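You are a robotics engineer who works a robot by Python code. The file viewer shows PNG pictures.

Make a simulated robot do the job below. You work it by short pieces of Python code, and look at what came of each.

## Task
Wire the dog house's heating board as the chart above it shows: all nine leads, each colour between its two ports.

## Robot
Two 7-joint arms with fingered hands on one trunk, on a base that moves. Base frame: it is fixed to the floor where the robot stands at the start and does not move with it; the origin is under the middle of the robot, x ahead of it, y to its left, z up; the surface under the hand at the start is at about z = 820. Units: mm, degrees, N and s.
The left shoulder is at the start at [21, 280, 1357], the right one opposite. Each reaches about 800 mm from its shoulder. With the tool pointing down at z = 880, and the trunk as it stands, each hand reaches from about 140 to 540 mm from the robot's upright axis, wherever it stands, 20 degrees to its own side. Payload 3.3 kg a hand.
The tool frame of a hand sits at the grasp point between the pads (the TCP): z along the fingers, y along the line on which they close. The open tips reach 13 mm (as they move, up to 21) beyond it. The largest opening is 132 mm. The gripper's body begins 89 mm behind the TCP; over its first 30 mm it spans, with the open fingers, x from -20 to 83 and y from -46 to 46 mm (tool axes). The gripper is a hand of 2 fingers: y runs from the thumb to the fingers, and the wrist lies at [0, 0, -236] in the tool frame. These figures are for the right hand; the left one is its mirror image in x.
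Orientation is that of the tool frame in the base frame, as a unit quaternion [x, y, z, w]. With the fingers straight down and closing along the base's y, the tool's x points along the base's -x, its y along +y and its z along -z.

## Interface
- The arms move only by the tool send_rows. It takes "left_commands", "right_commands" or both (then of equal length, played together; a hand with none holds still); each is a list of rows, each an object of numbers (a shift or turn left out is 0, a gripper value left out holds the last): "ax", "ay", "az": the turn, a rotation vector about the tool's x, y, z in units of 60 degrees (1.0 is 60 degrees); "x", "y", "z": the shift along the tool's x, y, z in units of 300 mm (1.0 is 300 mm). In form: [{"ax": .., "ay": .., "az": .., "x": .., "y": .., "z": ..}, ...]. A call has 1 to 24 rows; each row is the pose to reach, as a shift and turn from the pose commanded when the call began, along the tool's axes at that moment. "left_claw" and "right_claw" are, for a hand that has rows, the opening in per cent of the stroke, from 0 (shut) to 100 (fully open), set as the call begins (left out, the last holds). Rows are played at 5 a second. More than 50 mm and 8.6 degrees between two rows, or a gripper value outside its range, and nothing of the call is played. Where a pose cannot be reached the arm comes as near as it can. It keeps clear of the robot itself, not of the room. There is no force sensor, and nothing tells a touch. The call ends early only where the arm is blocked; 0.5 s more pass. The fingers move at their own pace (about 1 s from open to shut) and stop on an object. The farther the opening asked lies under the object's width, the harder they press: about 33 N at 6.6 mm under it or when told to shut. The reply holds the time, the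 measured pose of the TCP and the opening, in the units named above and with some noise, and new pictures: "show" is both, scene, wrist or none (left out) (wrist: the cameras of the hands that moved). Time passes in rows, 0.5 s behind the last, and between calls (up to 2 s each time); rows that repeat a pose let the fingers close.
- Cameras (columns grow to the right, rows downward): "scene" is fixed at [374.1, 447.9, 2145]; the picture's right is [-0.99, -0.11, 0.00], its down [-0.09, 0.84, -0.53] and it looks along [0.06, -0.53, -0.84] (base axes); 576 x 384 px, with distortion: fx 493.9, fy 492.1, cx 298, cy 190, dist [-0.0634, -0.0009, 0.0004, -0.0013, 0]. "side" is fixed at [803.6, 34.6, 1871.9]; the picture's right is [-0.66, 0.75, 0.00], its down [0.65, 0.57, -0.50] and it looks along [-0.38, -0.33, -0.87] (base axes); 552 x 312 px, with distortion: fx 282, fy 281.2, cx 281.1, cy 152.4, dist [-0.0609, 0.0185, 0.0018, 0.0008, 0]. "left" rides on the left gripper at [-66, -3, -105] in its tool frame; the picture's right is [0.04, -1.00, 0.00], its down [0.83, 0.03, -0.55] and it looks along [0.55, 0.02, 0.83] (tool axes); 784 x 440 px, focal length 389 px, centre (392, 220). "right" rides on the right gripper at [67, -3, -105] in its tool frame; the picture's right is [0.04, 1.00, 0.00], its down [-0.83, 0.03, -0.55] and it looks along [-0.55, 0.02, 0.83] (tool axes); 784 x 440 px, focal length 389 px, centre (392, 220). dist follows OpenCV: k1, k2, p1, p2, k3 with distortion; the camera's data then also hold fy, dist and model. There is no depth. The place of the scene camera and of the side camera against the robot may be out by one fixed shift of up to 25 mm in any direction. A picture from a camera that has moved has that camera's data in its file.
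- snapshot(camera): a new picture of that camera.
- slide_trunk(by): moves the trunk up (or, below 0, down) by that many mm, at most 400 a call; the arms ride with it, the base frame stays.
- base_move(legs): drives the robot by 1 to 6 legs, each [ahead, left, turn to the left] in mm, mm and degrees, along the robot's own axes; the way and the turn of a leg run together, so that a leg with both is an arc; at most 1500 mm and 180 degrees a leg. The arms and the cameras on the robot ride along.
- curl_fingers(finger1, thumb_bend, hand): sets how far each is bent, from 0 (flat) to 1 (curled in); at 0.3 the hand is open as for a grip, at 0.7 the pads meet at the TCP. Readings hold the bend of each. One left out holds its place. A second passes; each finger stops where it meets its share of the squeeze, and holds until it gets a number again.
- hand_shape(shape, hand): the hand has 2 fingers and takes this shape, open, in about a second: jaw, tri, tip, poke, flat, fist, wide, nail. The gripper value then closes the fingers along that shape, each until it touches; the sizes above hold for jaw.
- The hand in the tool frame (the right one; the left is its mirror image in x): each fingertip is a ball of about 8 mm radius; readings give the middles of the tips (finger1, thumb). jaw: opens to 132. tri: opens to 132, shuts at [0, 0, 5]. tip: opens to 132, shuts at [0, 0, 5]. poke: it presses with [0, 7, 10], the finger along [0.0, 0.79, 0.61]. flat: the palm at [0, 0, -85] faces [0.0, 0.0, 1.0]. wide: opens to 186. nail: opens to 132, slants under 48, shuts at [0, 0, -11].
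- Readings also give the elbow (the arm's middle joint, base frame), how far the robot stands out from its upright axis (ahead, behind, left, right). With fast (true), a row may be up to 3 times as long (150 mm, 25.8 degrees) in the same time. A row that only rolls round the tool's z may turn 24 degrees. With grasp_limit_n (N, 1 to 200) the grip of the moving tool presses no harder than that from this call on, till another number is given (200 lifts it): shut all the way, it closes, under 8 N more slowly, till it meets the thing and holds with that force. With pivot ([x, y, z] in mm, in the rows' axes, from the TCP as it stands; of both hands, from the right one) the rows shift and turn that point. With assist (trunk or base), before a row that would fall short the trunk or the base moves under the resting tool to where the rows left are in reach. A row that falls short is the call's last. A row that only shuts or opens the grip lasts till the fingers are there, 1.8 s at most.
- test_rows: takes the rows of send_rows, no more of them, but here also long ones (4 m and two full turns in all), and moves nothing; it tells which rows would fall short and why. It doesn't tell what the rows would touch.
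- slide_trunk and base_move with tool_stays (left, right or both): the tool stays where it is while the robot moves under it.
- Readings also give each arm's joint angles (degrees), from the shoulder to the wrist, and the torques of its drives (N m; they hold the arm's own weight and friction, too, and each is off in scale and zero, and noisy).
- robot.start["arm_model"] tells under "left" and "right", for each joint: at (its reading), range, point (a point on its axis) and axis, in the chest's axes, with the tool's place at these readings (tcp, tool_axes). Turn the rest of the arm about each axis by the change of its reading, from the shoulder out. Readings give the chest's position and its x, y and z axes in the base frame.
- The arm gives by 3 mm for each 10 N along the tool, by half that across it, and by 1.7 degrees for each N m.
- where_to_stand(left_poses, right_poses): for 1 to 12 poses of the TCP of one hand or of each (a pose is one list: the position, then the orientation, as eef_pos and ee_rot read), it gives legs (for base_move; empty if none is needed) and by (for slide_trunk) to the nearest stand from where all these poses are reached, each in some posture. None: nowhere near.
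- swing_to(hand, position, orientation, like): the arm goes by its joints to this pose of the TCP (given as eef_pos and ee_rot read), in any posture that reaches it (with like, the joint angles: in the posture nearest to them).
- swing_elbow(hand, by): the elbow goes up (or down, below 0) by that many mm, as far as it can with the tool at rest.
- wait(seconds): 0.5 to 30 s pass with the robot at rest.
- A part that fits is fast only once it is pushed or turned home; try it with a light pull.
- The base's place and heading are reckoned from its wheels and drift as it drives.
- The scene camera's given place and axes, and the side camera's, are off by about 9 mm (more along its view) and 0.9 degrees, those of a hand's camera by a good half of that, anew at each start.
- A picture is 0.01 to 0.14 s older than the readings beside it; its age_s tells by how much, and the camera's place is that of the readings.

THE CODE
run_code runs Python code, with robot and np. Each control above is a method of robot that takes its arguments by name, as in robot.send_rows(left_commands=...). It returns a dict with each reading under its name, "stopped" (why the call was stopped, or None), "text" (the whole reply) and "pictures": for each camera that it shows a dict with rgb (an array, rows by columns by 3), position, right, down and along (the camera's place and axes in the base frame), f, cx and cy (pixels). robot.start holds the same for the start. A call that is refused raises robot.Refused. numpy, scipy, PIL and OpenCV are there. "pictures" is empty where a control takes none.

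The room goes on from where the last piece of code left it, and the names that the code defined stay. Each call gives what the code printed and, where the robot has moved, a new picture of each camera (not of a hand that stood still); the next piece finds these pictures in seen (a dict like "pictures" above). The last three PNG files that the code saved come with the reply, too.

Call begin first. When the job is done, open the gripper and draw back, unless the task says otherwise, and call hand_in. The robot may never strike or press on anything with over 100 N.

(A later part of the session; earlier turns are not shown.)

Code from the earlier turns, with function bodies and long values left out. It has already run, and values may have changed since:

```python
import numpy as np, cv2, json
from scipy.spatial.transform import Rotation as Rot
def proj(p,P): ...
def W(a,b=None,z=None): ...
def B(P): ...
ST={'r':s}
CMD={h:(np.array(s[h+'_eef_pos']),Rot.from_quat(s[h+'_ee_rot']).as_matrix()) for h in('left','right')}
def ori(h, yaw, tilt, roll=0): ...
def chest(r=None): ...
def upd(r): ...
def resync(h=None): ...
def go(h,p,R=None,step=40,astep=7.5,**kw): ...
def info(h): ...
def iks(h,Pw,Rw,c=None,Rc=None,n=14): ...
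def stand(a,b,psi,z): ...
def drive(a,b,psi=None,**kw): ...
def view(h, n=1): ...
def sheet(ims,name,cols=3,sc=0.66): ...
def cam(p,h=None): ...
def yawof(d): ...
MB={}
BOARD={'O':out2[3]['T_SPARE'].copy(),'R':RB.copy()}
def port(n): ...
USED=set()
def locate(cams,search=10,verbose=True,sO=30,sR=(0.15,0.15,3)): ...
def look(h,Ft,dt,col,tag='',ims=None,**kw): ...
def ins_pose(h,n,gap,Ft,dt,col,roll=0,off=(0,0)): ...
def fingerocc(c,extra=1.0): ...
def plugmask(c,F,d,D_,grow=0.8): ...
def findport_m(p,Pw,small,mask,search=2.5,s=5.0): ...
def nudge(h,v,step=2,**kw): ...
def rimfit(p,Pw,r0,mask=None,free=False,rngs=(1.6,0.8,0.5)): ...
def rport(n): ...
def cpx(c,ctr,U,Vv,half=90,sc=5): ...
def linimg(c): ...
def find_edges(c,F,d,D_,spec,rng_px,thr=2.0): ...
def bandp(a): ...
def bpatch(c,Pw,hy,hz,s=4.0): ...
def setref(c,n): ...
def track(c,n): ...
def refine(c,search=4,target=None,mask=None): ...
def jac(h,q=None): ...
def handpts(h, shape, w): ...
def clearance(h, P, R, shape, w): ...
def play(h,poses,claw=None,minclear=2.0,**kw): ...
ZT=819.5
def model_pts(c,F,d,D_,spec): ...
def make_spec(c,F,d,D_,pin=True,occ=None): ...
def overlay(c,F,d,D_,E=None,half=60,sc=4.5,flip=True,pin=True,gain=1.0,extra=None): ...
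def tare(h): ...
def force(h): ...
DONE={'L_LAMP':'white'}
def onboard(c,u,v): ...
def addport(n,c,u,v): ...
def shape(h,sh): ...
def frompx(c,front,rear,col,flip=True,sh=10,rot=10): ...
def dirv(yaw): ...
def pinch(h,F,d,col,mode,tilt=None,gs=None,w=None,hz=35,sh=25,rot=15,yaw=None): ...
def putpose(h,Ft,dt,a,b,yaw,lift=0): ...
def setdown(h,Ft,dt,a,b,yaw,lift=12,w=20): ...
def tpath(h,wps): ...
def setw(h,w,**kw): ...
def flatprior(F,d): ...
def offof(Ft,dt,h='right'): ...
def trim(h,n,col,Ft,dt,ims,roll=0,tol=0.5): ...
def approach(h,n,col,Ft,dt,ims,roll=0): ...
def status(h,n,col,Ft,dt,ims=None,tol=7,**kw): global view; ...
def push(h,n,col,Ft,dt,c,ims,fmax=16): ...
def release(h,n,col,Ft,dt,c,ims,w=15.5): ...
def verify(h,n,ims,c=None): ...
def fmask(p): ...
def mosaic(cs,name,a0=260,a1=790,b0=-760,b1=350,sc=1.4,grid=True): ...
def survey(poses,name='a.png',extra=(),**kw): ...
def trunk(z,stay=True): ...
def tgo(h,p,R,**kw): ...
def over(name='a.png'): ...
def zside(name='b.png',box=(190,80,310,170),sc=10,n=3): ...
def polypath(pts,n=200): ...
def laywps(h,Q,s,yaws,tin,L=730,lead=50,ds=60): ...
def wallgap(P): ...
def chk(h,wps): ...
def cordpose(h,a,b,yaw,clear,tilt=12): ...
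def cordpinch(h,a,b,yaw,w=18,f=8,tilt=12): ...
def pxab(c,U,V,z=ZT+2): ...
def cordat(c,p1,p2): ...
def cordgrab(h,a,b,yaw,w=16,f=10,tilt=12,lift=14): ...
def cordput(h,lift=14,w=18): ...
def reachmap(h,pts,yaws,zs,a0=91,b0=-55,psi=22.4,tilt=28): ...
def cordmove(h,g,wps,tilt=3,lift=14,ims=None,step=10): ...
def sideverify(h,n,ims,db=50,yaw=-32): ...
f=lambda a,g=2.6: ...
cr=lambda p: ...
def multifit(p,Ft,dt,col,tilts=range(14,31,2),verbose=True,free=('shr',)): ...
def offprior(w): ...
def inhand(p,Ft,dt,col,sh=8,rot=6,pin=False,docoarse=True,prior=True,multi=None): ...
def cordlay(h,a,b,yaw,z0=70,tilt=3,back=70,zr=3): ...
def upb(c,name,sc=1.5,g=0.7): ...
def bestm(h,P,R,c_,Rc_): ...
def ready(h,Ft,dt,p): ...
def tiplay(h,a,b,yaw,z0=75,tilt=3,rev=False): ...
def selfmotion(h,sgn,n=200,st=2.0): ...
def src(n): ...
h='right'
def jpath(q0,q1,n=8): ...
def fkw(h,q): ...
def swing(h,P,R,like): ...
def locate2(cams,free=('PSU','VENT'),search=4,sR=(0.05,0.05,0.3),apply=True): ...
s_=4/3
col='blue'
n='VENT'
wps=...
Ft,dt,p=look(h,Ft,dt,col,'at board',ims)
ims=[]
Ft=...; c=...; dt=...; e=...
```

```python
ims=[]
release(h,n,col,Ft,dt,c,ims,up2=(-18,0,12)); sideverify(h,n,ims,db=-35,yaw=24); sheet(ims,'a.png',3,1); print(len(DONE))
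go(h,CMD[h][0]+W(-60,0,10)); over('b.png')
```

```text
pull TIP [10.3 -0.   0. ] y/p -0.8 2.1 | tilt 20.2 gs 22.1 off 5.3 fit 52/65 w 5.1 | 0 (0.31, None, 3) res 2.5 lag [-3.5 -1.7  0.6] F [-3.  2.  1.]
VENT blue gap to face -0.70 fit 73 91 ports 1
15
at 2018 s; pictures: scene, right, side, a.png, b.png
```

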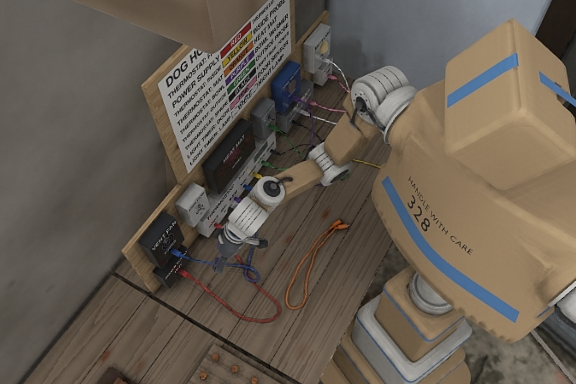

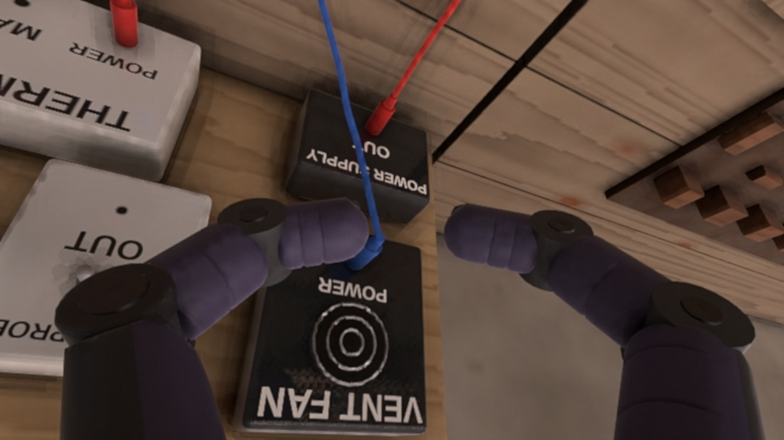

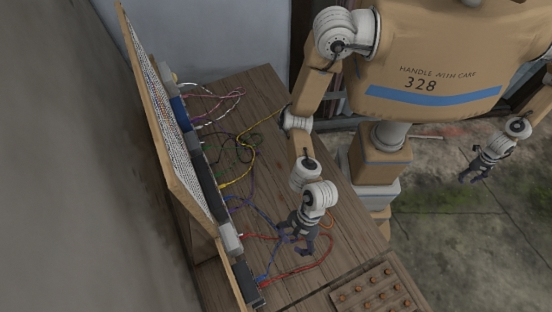

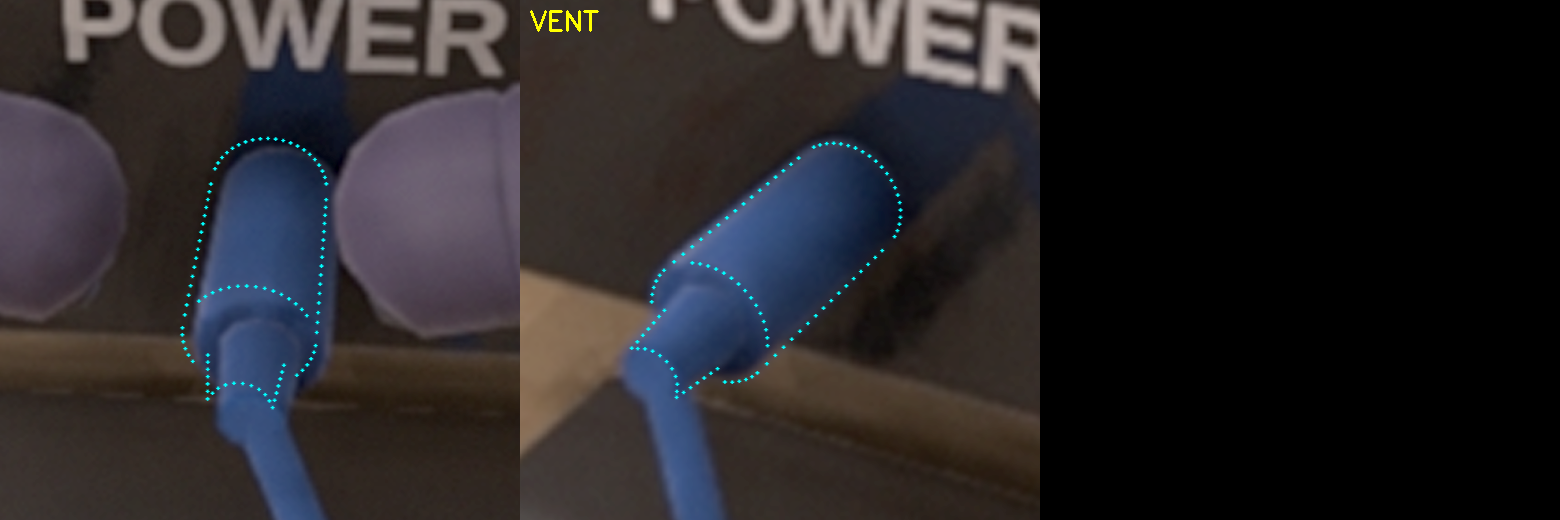

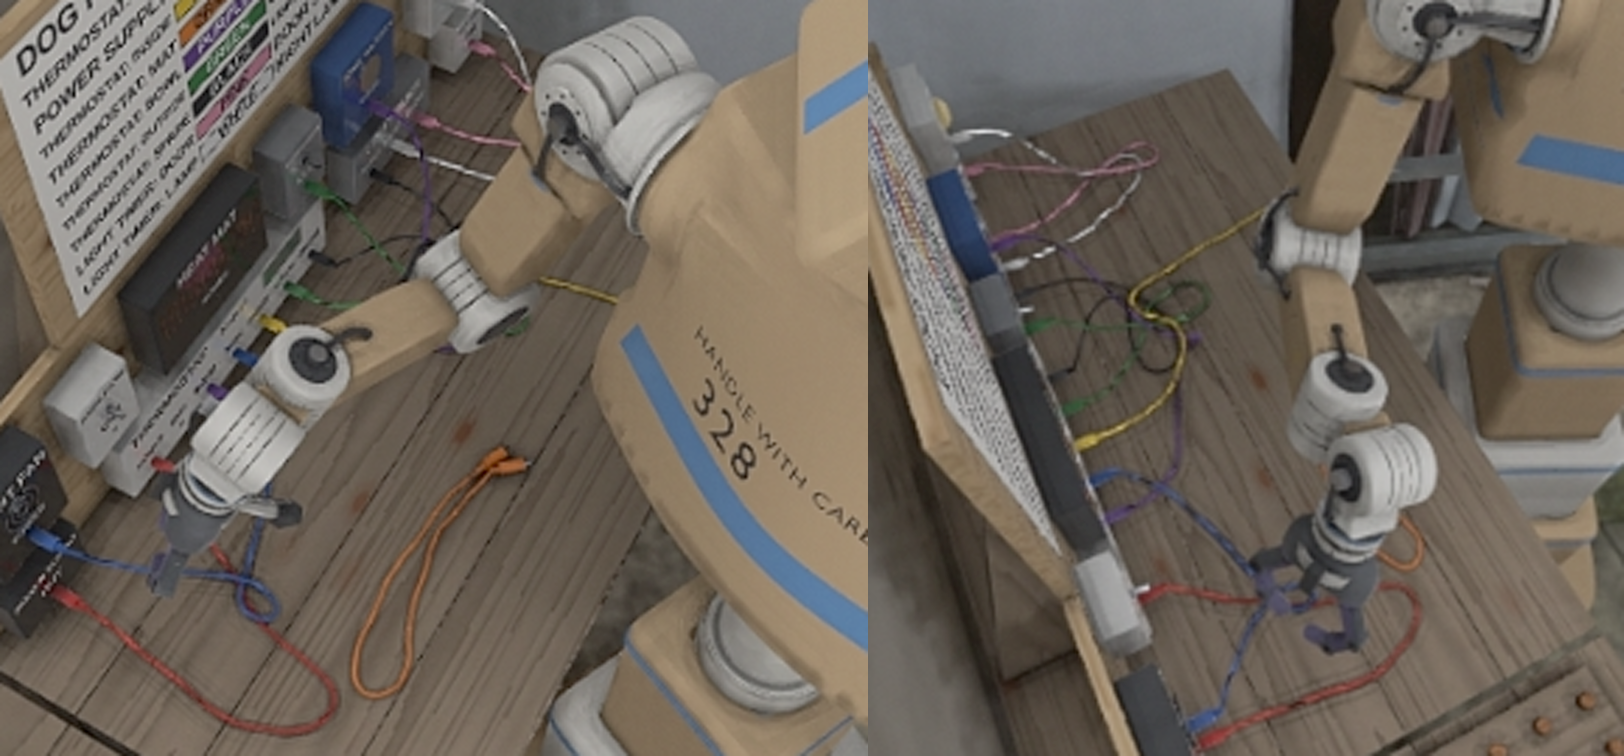

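```python
tests={'g-110':cordpose(h,460,-80,-110,0,3),'g-110u':cordpose(h,480,-80,-100,78,3),'lay':cordpose(h,590,-50,0,78,3),'pick':(W(575,-50,825),ori(h,0,28)),'pick2':(W(520,-90,825),ori(h,0,28)),
 'TMAT':(W(735,-5,875),ori(h,0,28)),'TMAT0':(W(685,-5,884),ori(h,0,28)),'MAT':(W(735,-101,995),ori(h,0,28)),'MAT0':(W(685,-101,1004),ori(h,0,28)),'INP':(W(735,85,995),ori(h,0,28)),'INP0':(W(685,85,1004),ori(h,0,28)),'Y':cordpose(h,365,-380,0,0,3),'Yr':cordpose(h,365,-380,180,0,3)}
for st_ in [(91,-55,45,1400),(91,-55,45,1460),(91,-55,35,1400),(91,-55,35,1460),(91,-55,23,1400),(17,43,23,1400),(40,20,35,1400)]:
    print(st_,{k:round(bestm(h,P,R,*stand(*st_))) for k,(P,R) in tests.items()})
```

```text
(91, -55, 45, 1400) {'g-110': 26, 'g-110u': -99, 'lay': 21, 'pick': 49, 'pick2': 42, 'TMAT': 44, 'TMAT0': 36, 'MAT': 20, 'MAT0': 13, 'INP': 19, 'INP0': 12, 'Y': 38, 'Yr': 33}
(91, -55, 45, 1460) {'g-110': 34, 'g-110u': 3, 'lay': 26, 'pick': 53, 'pick2': 51, 'TMAT': 28, 'TMAT0': 52, 'MAT': 32, 'MAT0': 24, 'INP': 36, 'INP0': 23, 'Y': 50, 'Yr': 37}
(91, -55, 35, 1400) {'g-110': 27, 'g-110u': -99, 'lay': 19, 'pick': 50, 'pick2': 46, 'TMAT': 28, 'TMAT0': 42, 'MAT': 21, 'MAT0': 15, 'INP': 28, 'INP0': 23, 'Y': 36, 'Yr': 33}
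(91, -55, 35, 1460) {'g-110': 32, 'g-110u': 7, 'lay': 25, 'pick': 42, 'pick2': 50, 'TMAT': -99, 'TMAT0': 29, 'MAT': 32, 'MAT0': 24, 'INP': -99, 'INP0': 28, 'Y': 52, 'Yr': 33}
(91, -55, 23, 1400) {'g-110': 25, 'g-110u': -99, 'lay': 18, 'pick': 36, 'pick2': 45, 'TMAT': -99, 'TMAT0': 18, 'MAT': 25, 'MAT0': 18, 'INP': -99, 'INP0': 8, 'Y': 39, 'Yr': 33}
(17, 43, 23, 1400) {'g-110': 34, 'g-110u': 7, 'lay': 20, 'pick': 49, 'pick2': 60, 'TMAT': -99, 'TMAT0': -99, 'MAT': 31, 'MAT0': 27, 'INP': -99, 'INP0': 23, 'Y': 58, 'Yr': 31}
(40, 20, 35, 1400) {'g-110': 29, 'g-110u': -99, 'lay': 21, 'pick': 59, 'pick2': 53, 'TMAT': 24, 'TMAT0': 45, 'MAT': 28, 'MAT0': 23, 'INP': 30, 'INP0': 19, 'Y': 48, 'Yr': 29}
at 2018 s; pictures: none, as the robot has not moved
```

```python
tgo(h,W(560,130,1000),ori(h,24,25))
drive(91,-55); drive(91,-55,45); trunk(1445); info(h)
poses=[(W(620,-20,965),ori(h,3,32)),(W(625,40,985),ori(h,5,35)),(W(620,-60,985),ori(h,0,35))]
chk(h,poses)
```

```text
base [ 87. -60.] 64.0 [366.0, 298.0, 569.0, 467.0]
base [ 97. -53.] 45.3 [366.0, 306.0, 568.0, 467.0]
chest z 1445.9
right abz [ 567.6  -58.9 1001.3] cmd [ 567.6  -58.9 1001.3] w 20.6 q [-8.1, 22.8, -12.1, 120.8, -18.0, -93.7, -13.2] elbow [ 373. -318. 1174.] t 2022.9
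[620. -20. 965.] e 0.0 m 32 [ 11.  34. -36. 101. -17. -82.   8.] elbow [ 455. -289. 1206.] wall 494 757
[625.  40. 985.] e 0.0 m 29 [ 22.  29. -45.  95. -16. -85.   9.] elbow [ 472. -238. 1211.] wall 547 809
[620. -60. 985.] e 0.0 m 29 [  6.  41. -37. 109. -14. -86.  11.] elbow [ 460. -324. 1221.] wall 460 722
every row is in reach
at 2023 s; pictures: scene, right, left, side
```

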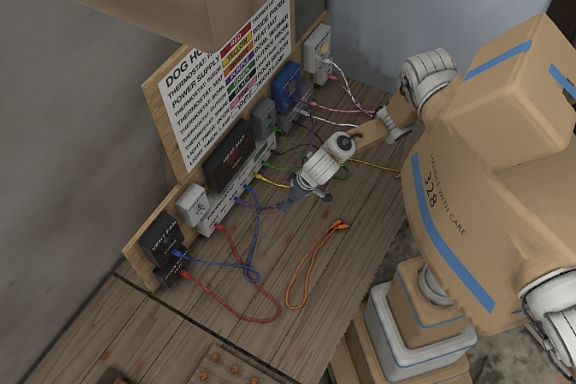

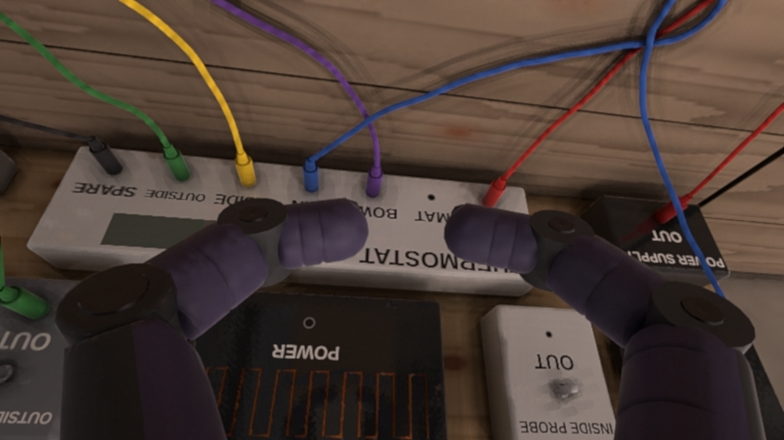

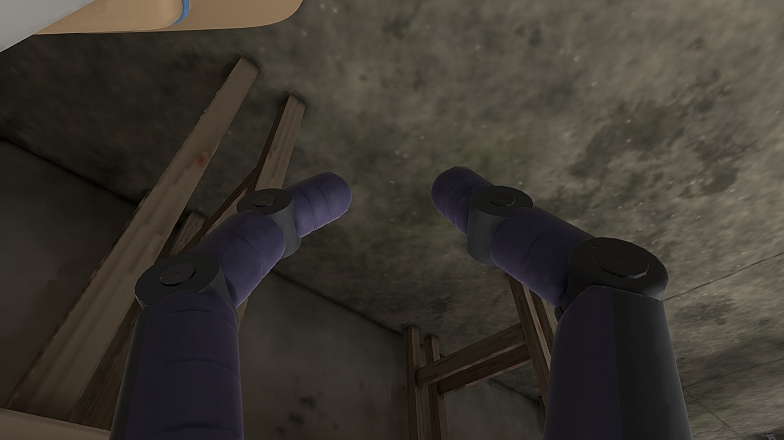

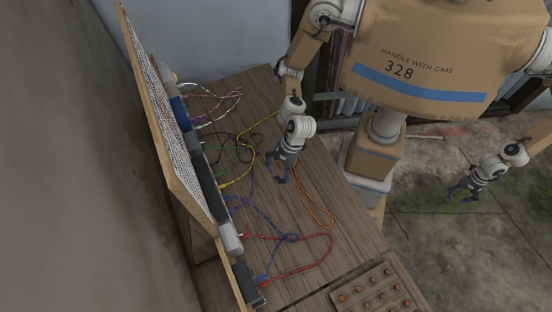

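```python
cs=[]
for i,(P,R) in enumerate([(W(600,-20,975),ori(h,3,32)),(W(610,20,985),ori(h,5,35)),(W(605,-45,990),ori(h,0,35))]):
    if tgo(h,P,R) is None: continue
    if not cs: shape(h,'wide')
    cs.append(cam(view(h,4)))
Ds=locate(cs,search=16,sR=(0.05,0.05,0.5)); Ds=locate(cs,search=4,sR=(0.05,0.05,0.3)); print([list(D) for D in Ds])
print({n:B(port(n)).round(1) for n in MB if n not in USED})
tgo(h,W(540,-60,975),ori(h,30,15)); shape(h,'nail'); setw(h,24)
tgo(h,W(470,-75,915),ori(h,70,-5)); c=cam(view(h,3)); upb(c,'a.png',1.5,0.85); info(h)
```

```text
locate [3, 3, 3] shift [-4.3  1.5  1.3] rot [-0.14  0.04 -0.79] max res 3.7 O [ 750.5 -273.2  863.8]
locate [3, 3, 3] shift [-1.3 -0.   0.3] rot [-0.08  0.02 -0.26] max res 3.4 O [ 749.1 -273.2  864.1]
[['INPROBE', 'MAT', 'T_MAT'], ['INPROBE', 'MAT', 'T_MAT'], ['INPROBE', 'MAT', 'T_MAT']]
{'INPROBE': array([759.1,  87.2, 983.9]), 'MAT': array([754.6, -99.1, 984. ]), 'T_MAT': array([755.7,  -3.3, 863.9])}
right abz [470.1 -75.4 914.7] cmd [470. -75. 915.] w 23.3 q [-6.8, -7.4, 16.6, 103.1, -45.6, -101.4, -86.8] elbow [ 281. -218. 1157.] t 2037.2
at 2037 s; pictures: scene, right, side, a.png
```

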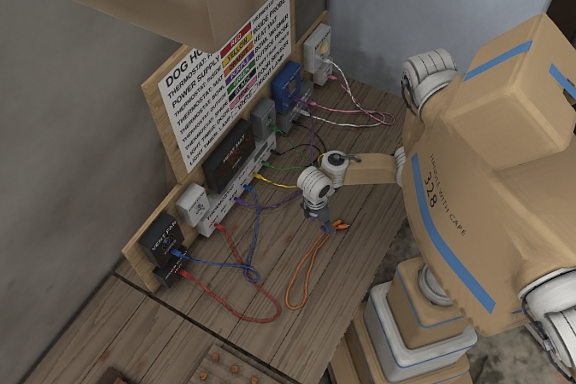

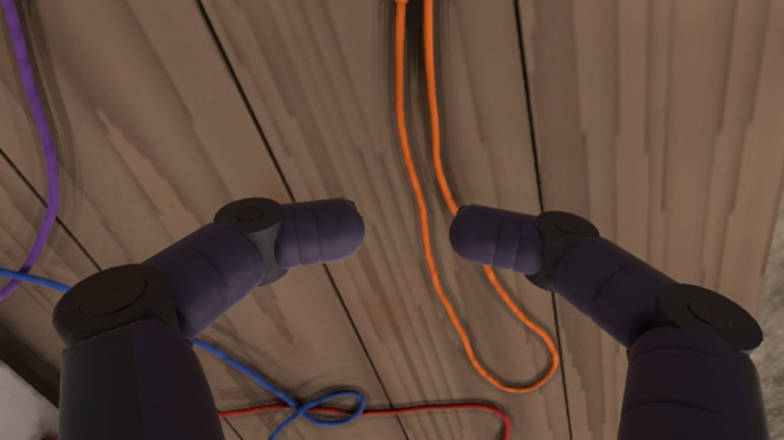

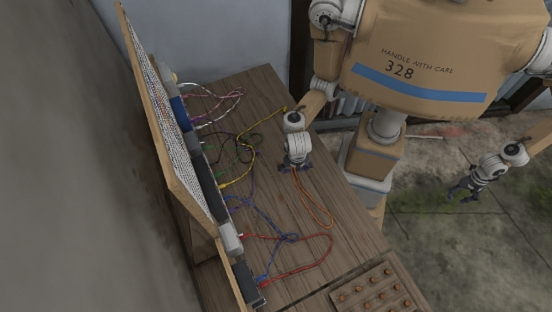

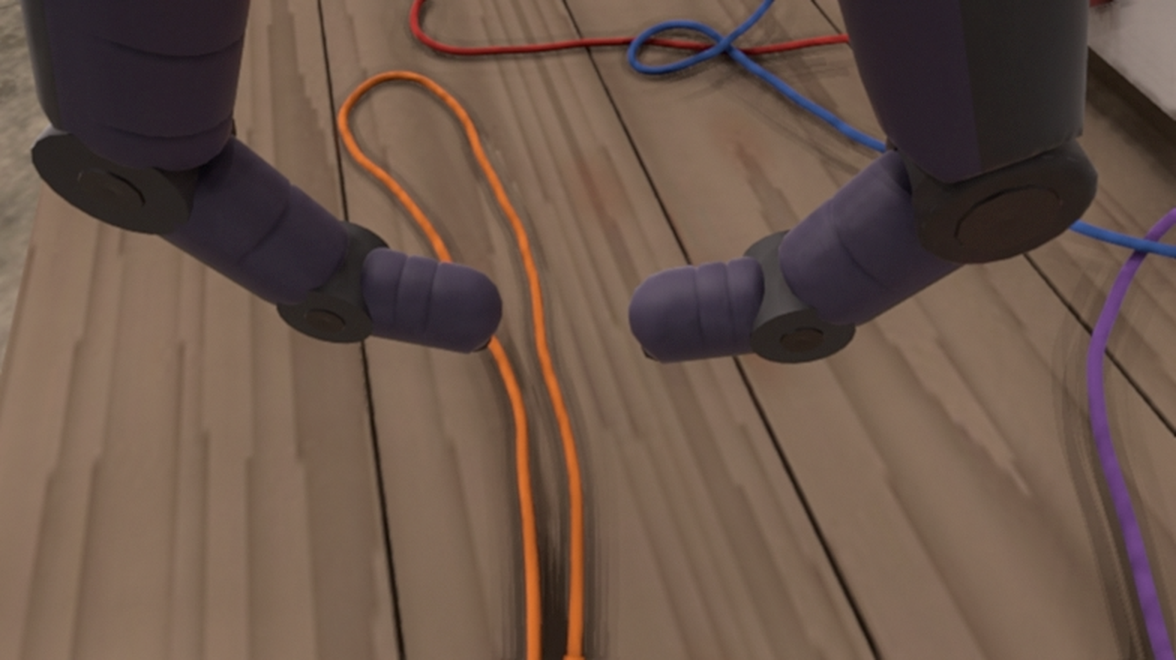

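```python
Ds=locate(cs,search=4,sR=(0.05,0.05,2))
g=cordat(c,(524*s_,250*s_),(504*s_,200*s_)); print('other',pxab(c,437*s_,240*s_).round(0),'hinge',pxab(c,574*s_,658*s_).round(0),'bend',pxab(c,395*s_,75*s_).round(0))
wps=[cordpose(h,g[0],g[1],g[2],30,3),cordpose(h,g[0],g[1],g[2],0,3),cordpose(h,g[0]+45,g[1],g[2]+25,20,3)]
chk(h,wps)
```

```text
locate [3, 3, 3] shift [-1.6  0.   0.3] rot [-0.06  0.   -0.32] max res 2.9 O [ 747.5 -273.2  864.4]
cord [475.  37.] 93
other [442.  39.] hinge [ 453. -128.] bend [440. 153.]
[475.  38. 849.] e 0.0 m 30 [ 10.   7. -14.  71. -41. -73. -85.] elbow [ 377. -198. 1167.] wall 562 803
[475.  38. 819.] e 0.0 m 31 [ 13.   9. -21.  62. -35. -64. -86.] elbow [ 389. -192. 1171.] wall 571 803
[520.  38. 839.] e 0.0 m 34 [ 23.  13. -23.  54. -50. -59. -99.] elbow [ 436. -175. 1194.] wall 598 817
every row is in reach
at 2037 s; pictures: scene, side
```

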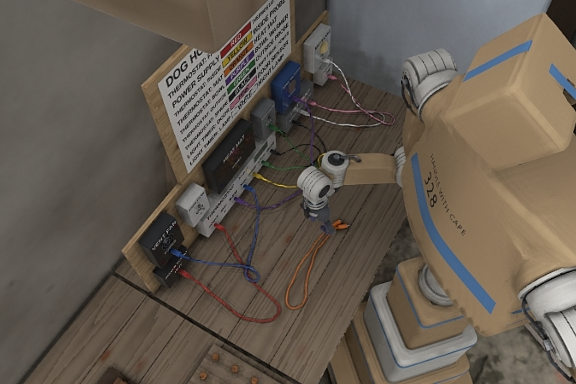

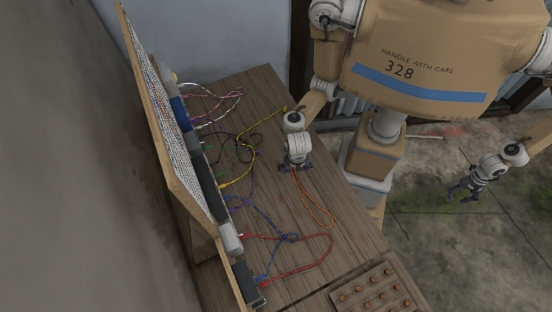

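```python
for p1,p2 in [((400,650),(322,5)),((871,650),(567,5))]:
    A,Bb=pxab(c,p1[0]*s_,p1[1]*s_,ZT),pxab(c,p2[0]*s_,p2[1]*s_,ZT); print(A.round(1),Bb.round(1),np.degrees(np.arctan2(*(Bb-A)[::-1])).round(2))
print('board normal yaw',yawof(BOARD['R'][:,0]),'up',B(BOARD['R'][:,2]).round(4))
```

```text
[ 403.3 -110.2] [408.7 231.2] 89.09
[ 537.9 -152.5] [543.3 186.2] 89.09
board normal yaw -1.7154672937429074 up [0.0101 0.0016 0.9999]
at 2037 s; pictures: none, as the robot has not moved
```

```python
pm=port('T_MAT').copy()
BOARD['R']=Rot.from_euler('z',0.6,degrees=True).as_matrix()@BOARD['R']; BOARD['O']=BOARD['O']+pm-port('T_MAT')
Ds=locate(cs,search=4,sR=(0.02,0.02,0.03)); print(yawof(BOARD['R'][:,0]),{n:B(port(n)).round(1) for n in MB if n not in USED})
ims=[]
cordmove(h,g,[(495,40,102,30),(515,40,112,30),(515,40,112,12)],ims=ims)
tgo(h,W(500,-60,925),ori(h,75,-5)); setw(h,24); c=cam(view(h,3)); upb(c,'a.png',1.5,0.85); sheet([ims[0]],'b.png',1,1); info(h)
```

```text
locate [3, 3, 3] shift [ 0.1 -0.2 -0.1] rot [ 0.01  0.   -0.01] max res 4.4 O [ 750.5 -273.4  864.4]
-1.1287006982436312 {'INPROBE': array([758.8,  87.1, 983.7]), 'MAT': array([755.1, -99.2, 984.1]), 'T_MAT': array([755.8,  -3.5, 863.9])}
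F [-0. -0.  1.]
right abz [500.4 -60.3 924.1] cmd [500. -60. 925.] w 22.1 q [3.7, -10.8, 28.0, 96.0, -66.5, -106.6, -81.2] elbow [ 309. -177. 1160.] t 2053.8
at 2054 s; pictures: scene, right, side, a.png, b.png
```

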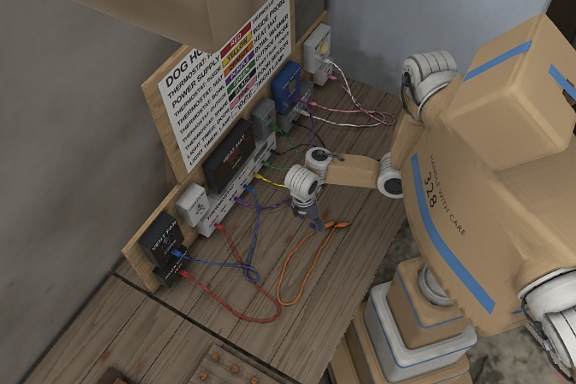

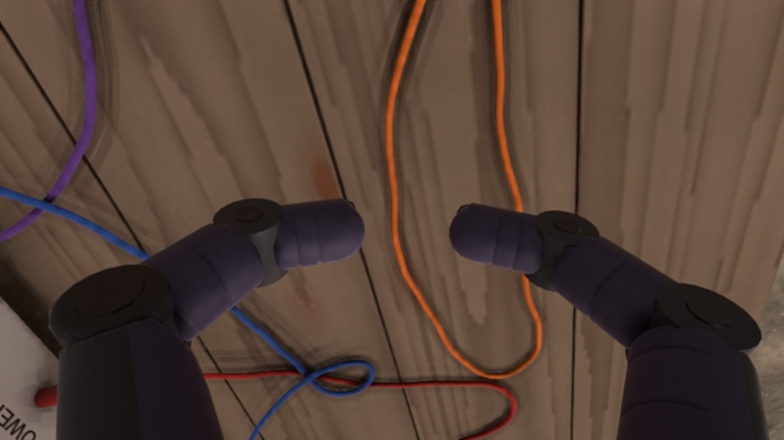

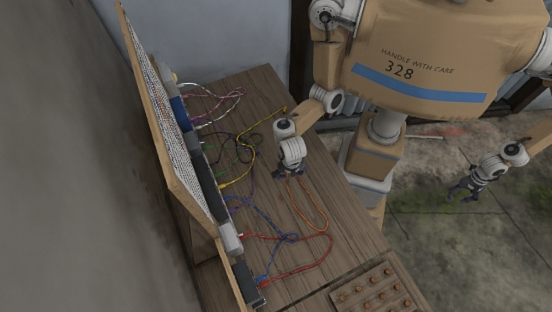

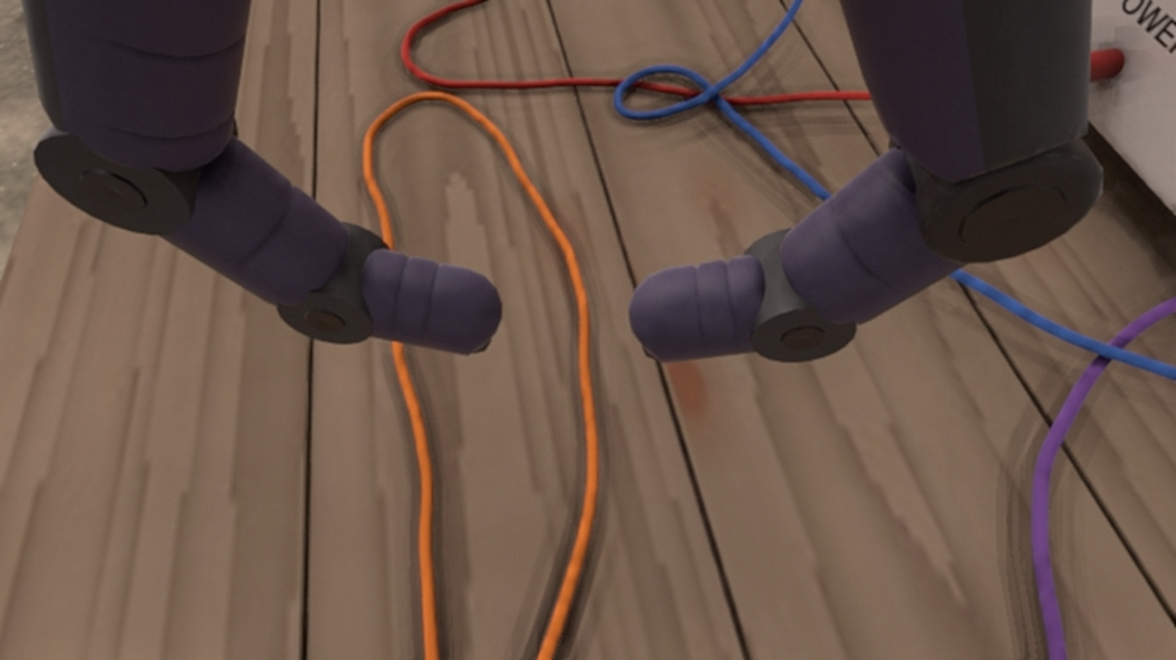

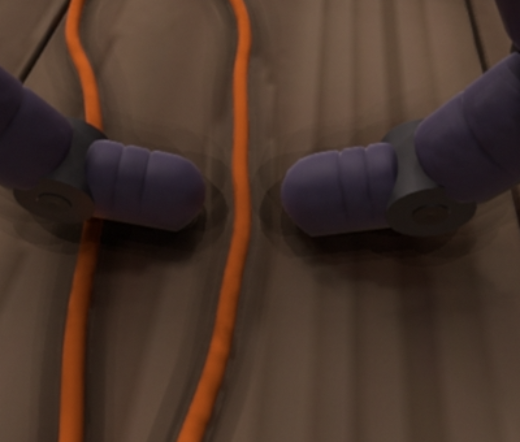

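```python
r=upd(robot.swing_elbow(hand='right',by=150)); resync(); info(h)
tgo(h,W(470,-125,915),ori(h,65,-5)); c=cam(view(h,3)); upb(c,'a.png',1.5,0.85); info(h)
```

```text
right abz [500.5 -60.7 923.7] cmd [500.5 -60.7 923.7] w 22.1 q [4.7, 15.5, -31.6, 95.5, 69.4, -106.9, -157.9] elbow [ 386. -247. 1164.] t 2056.1
right abz [ 469.7 -126.6  915.7] cmd [ 470. -125.  915.] w 22.1 q [-9.6, 17.6, -24.6, 106.8, 65.1, -103.5, -147.8] elbow [ 344. -307. 1164.] t 2057.7
at 2058 s; pictures: scene, right, side, a.png
```

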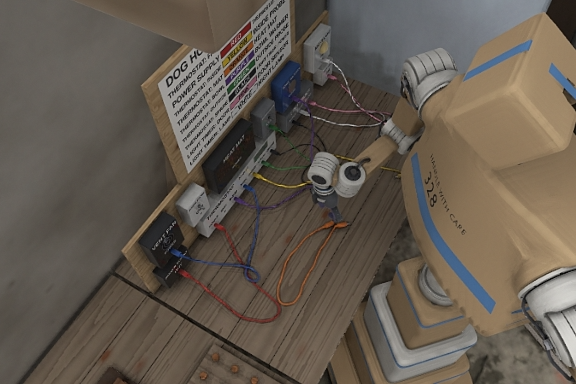

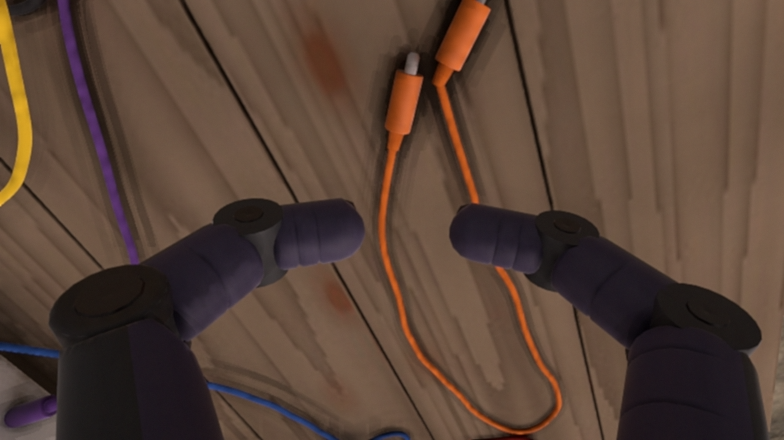

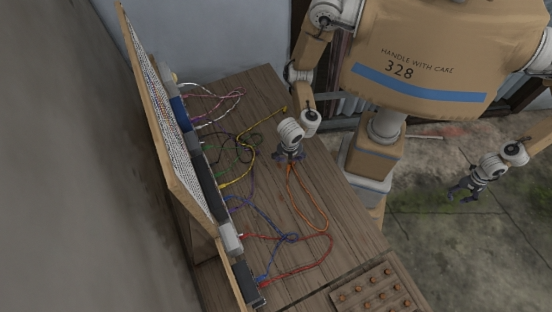

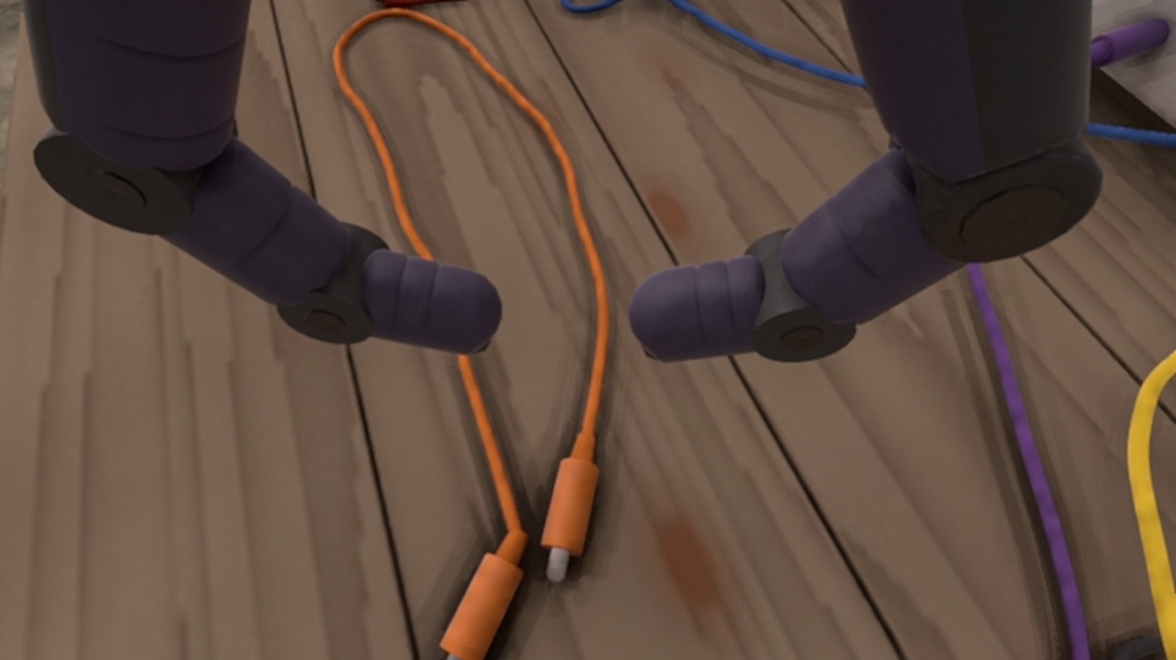

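```python
g=cordat(c,(601*s_,345*s_),(601*s_,295*s_)); print('hinge',pxab(c,587*s_,433*s_).round(0),'other',pxab(c,455*s_,335*s_).round(0)); corange=c
q0=np.array(ST['r'][h+'_joint angles'],float); c_,Rc_=chest()
sols=iks(h,W(520,-100,960),ori(h,55,5),n=30)
for q,m,el in sols: print('  ',q.round(0),round(m),el.round(0))
for q,m,el in sols[:2]:
    print('to',q.round(0)); jpath(q0,q)
```

```text
cord [499. -73.] 67
hinge [ 476. -114.] other [443. -58.]
   [ 51.  59. -89. 112. -61. -32.  34.] 23 [ 564. -301. 1342.]
   [ -11.   -4.   15.  115.    6. -100. -121.] 15 [ 272. -242. 1158.]
   [ 82. -21. 134. 113.  49. -29.  84.] 2 [ 433.   22. 1391.]
to [ 51.  59. -89. 112. -61. -32.  34.]
0.00 [ 465. -124.  919.] tilt 5 elbow [ 341. -302. 1168.] wrist [ 473. -104. 1154.]
0.12 [536. -69. 947.] tilt 15 elbow [ 382. -292. 1174.] wrist [ 477.  -59. 1175.]
0.25 [580.  -3. 983.] tilt 28 elbow [ 421. -284. 1187.] wrist [ 472.  -27. 1191.]
0.38 [ 591.   60. 1014.] tilt 38 elbow [ 456. -278. 1205.] wrist [ 462.  -10. 1199.]
0.50 [ 576.  101. 1027.] tilt 43 elbow [ 488. -275. 1228.] wrist [ 456.   -8. 1199.]
0.62 [ 549.  107. 1018.] tilt 42 elbow [ 515. -276. 1255.] wrist [ 458.  -20. 1195.]
0.75 [527.  74. 994.] tilt 34 elbow [ 537. -280. 1283.] wrist [ 468.  -43. 1190.]
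0.88 [518.   2. 969.] tilt 21 elbow [ 553. -289. 1313.] wrist [ 486.  -77. 1189.]
1.00 [ 520. -100.  960.] tilt 5 elbow [ 564. -301. 1342.] wrist [ 508. -117. 1195.]
to [ -11.   -4.   15.  115.    6. -100. -121.]
0.00 [ 465. -124.  919.] tilt 5 elbow [ 341. -302. 1168.] wrist [ 473. -104. 1154.]
0.12 [ 474. -112.  926.] tilt 4 elbow [ 333. -294. 1165.] wrist [ 480.  -99. 1162.]
0.25 [ 482. -102.  933.] tilt 2 elbow [ 325. -287. 1162.] wrist [ 487.  -96. 1169.]
0.38 [491. -95. 939.] tilt 1 elbow [ 316. -279. 1160.] wrist [ 493.  -95. 1175.]
0.50 [499. -91. 945.] tilt 1 elbow [ 307. -272. 1159.] wrist [ 499.  -96. 1181.]
0.62 [506. -90. 950.] tilt 2 elbow [ 299. -264. 1158.] wrist [ 503.  -99. 1186.]
0.75 [512. -91. 955.] tilt 3 elbow [ 290. -257. 1157.] wrist [ 506. -104. 1190.]
0.88 [517. -94. 958.] tilt 4 elbow [ 281. -249. 1157.] wrist [ 508. -110. 1193.]
1.00 [ 520. -100.  960.] tilt 5 elbow [ 272. -242. 1158.] wrist [ 508. -117. 1195.]
at 2058 s; pictures: none, as the robot has not moved
```

```python
qt=sols[0][0]
for t in (0.33,0.66,1.0):
    q=q0+(qt-q0)*t; P,R,pts=fkw(h,q); swing(h,P,R,q)
wps=[cordpose(h,g[0],g[1],g[2],30,3),cordpose(h,g[0],g[1],g[2],0,3),cordpose(h,520,-65,90,60,3),cordpose(h,560,-55,130,78,3),cordpose(h,590,-50,170,78,3),cordpose(h,522,-50,170,6,3)]
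chk(h,wps)
```

```text
right abz [ 590.7   38.6 1004.8] cmd [ 590.7   38.6 1004.8] w 22.2 q [12.5, 32.6, -48.5, 109.7, 22.3, -82.1, -84.1] elbow [ 454. -282. 1199.] t 2059.4
right abz [ 543.3  104.1 1012.6] cmd [ 543.3  104.1 1012.6] w 22.2 q [29.7, 43.9, -64.9, 111.2, -19.6, -58.3, -27.8] elbow [ 524. -277. 1254.] t 2060.9
right abz [522.2 -98.9 958.3] cmd [522.2 -98.9 958.3] w 22.2 q [50.2, 58.5, -86.2, 113.3, -63.6, -33.1, 36.1] elbow [ 570. -303. 1336.] t 2062.6
[499. -73. 849.] e 0.0 m 38 [ 40.  43. -91.  87. -45. -32.   8.] elbow [ 536. -251. 1272.] wall 550 701
[499. -73. 819.] e 0.0 m 44 [ 38.  40. -91.  78. -40. -29.   2.] elbow [ 524. -243. 1256.] wall 556 701
[520. -64. 879.] e 0.0 m 33 [ 46.  46. -90.  89. -51. -27. -13.] elbow [ 550. -250. 1293.] wall 555 715
[560. -55. 897.] e 0.0 m 30 [ 54.  45. -94.  82. -54. -17. -54.] elbow [ 563. -234. 1313.] wall 574 739
[589. -50. 897.] e 0.0 m 29 [ 59.  41. -99.  71. -54.  -9. -97.] elbow [ 566. -208. 1322.] wall 600 760
[521. -50. 825.] e 0.0 m 38 [ 47.  34. -98.  67. -45. -16. -97.] elbow [ 533. -197. 1270.] wall 602 742
every row is in reach
at 2063 s; pictures: scene, right, side
```

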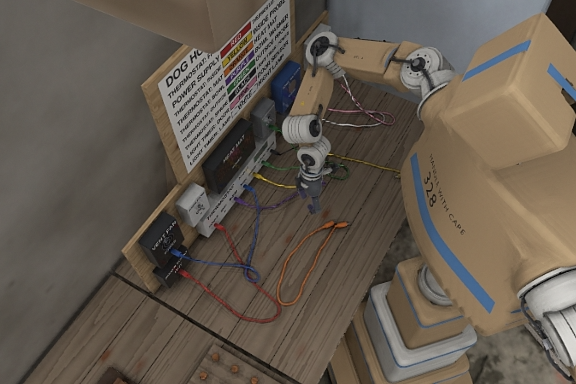

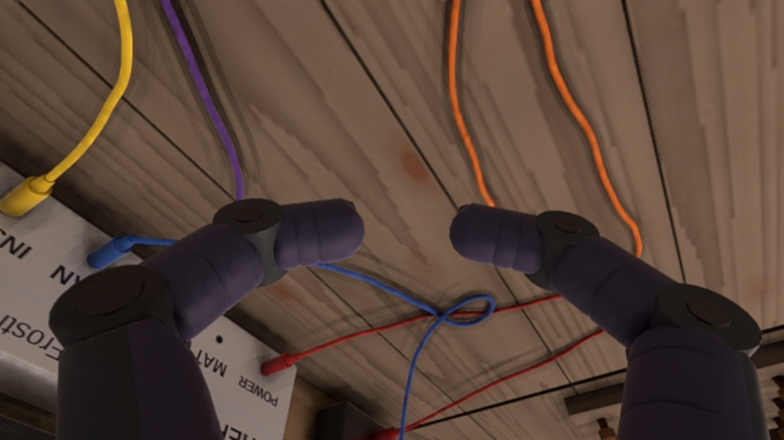

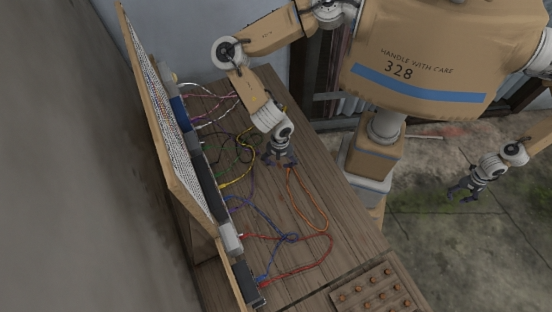

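```python
go(h,*cordpose(h,g[0],g[1],g[2],45,3),step=20); c=cam(view(h,3)); upb(c,'a.png',1.5,0.85)
print(np.array([783,439])*1.5-np.ravel(proj(c,W(g[0],g[1],ZT+2)))*1.5)
```

```text
[570.93690543 441.14152032]
at 2065 s; pictures: scene, right, side, a.png
```

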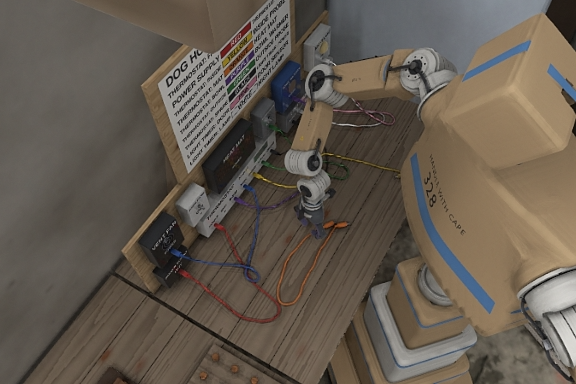

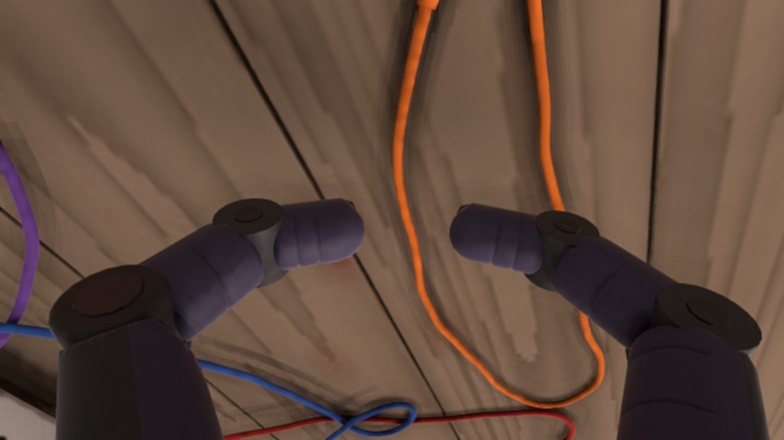

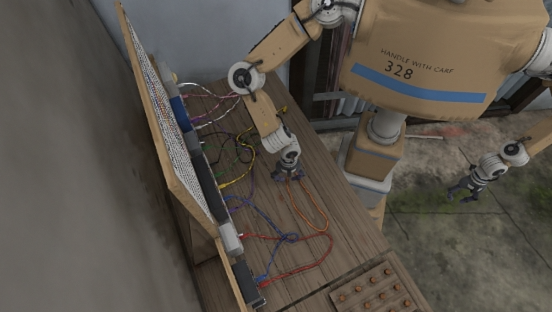

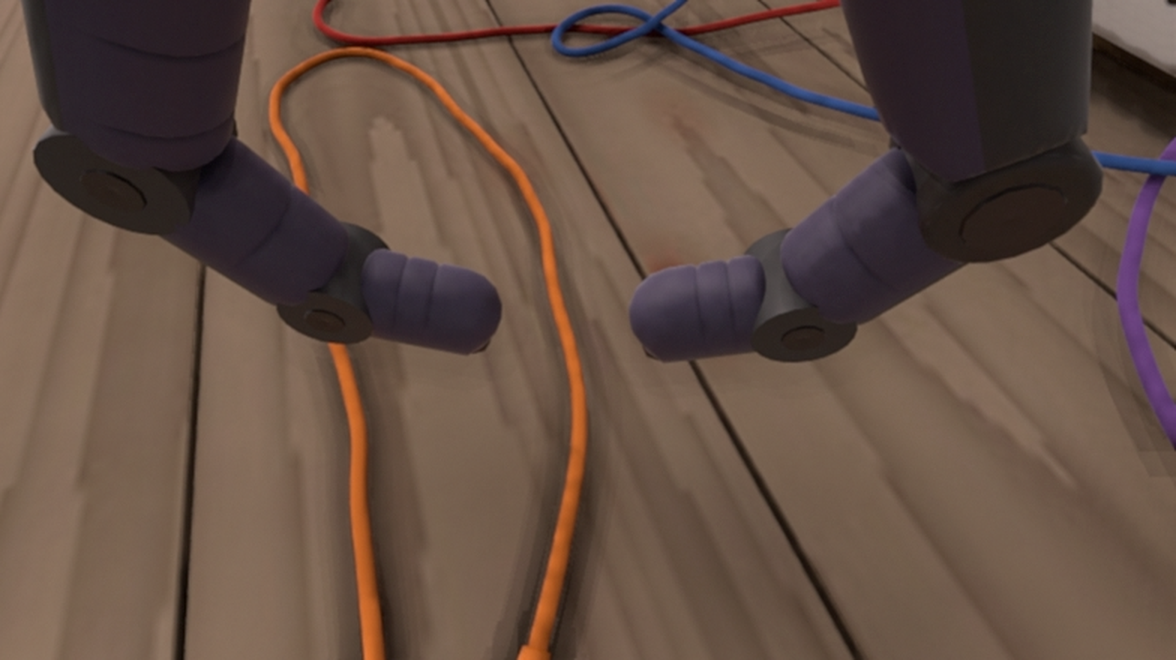

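```python
g=cordat(c,(576*s_,470*s_),(579*s_,410*s_)); ims=[]
c=cordgrab(h,*g,tilt=3); ims.append(c['rgb'][::-1,::-1])
go(h,*cordpose(h,515,-65,85,70,3),step=7,astep=4)
go(h,*cordpose(h,550,-45,130,80,3),step=8,astep=4)
go(h,*cordpose(h,578,-28,172,78,3),step=8,astep=4); ims.append(view(h,4)['rgb'][::-1,::-1])
x=tiplay(h,578,-28,-5,z0=78,rev=True); ims.append(view(h,1)['rgb'][::-1,::-1])
sheet(ims,'b.png',2,0.8); over('a.png')
```

```text
cord [500. -73.] 68
F [0. 0. 0.]
at 2088 s; pictures: scene, right, side, b.png, a.png
```

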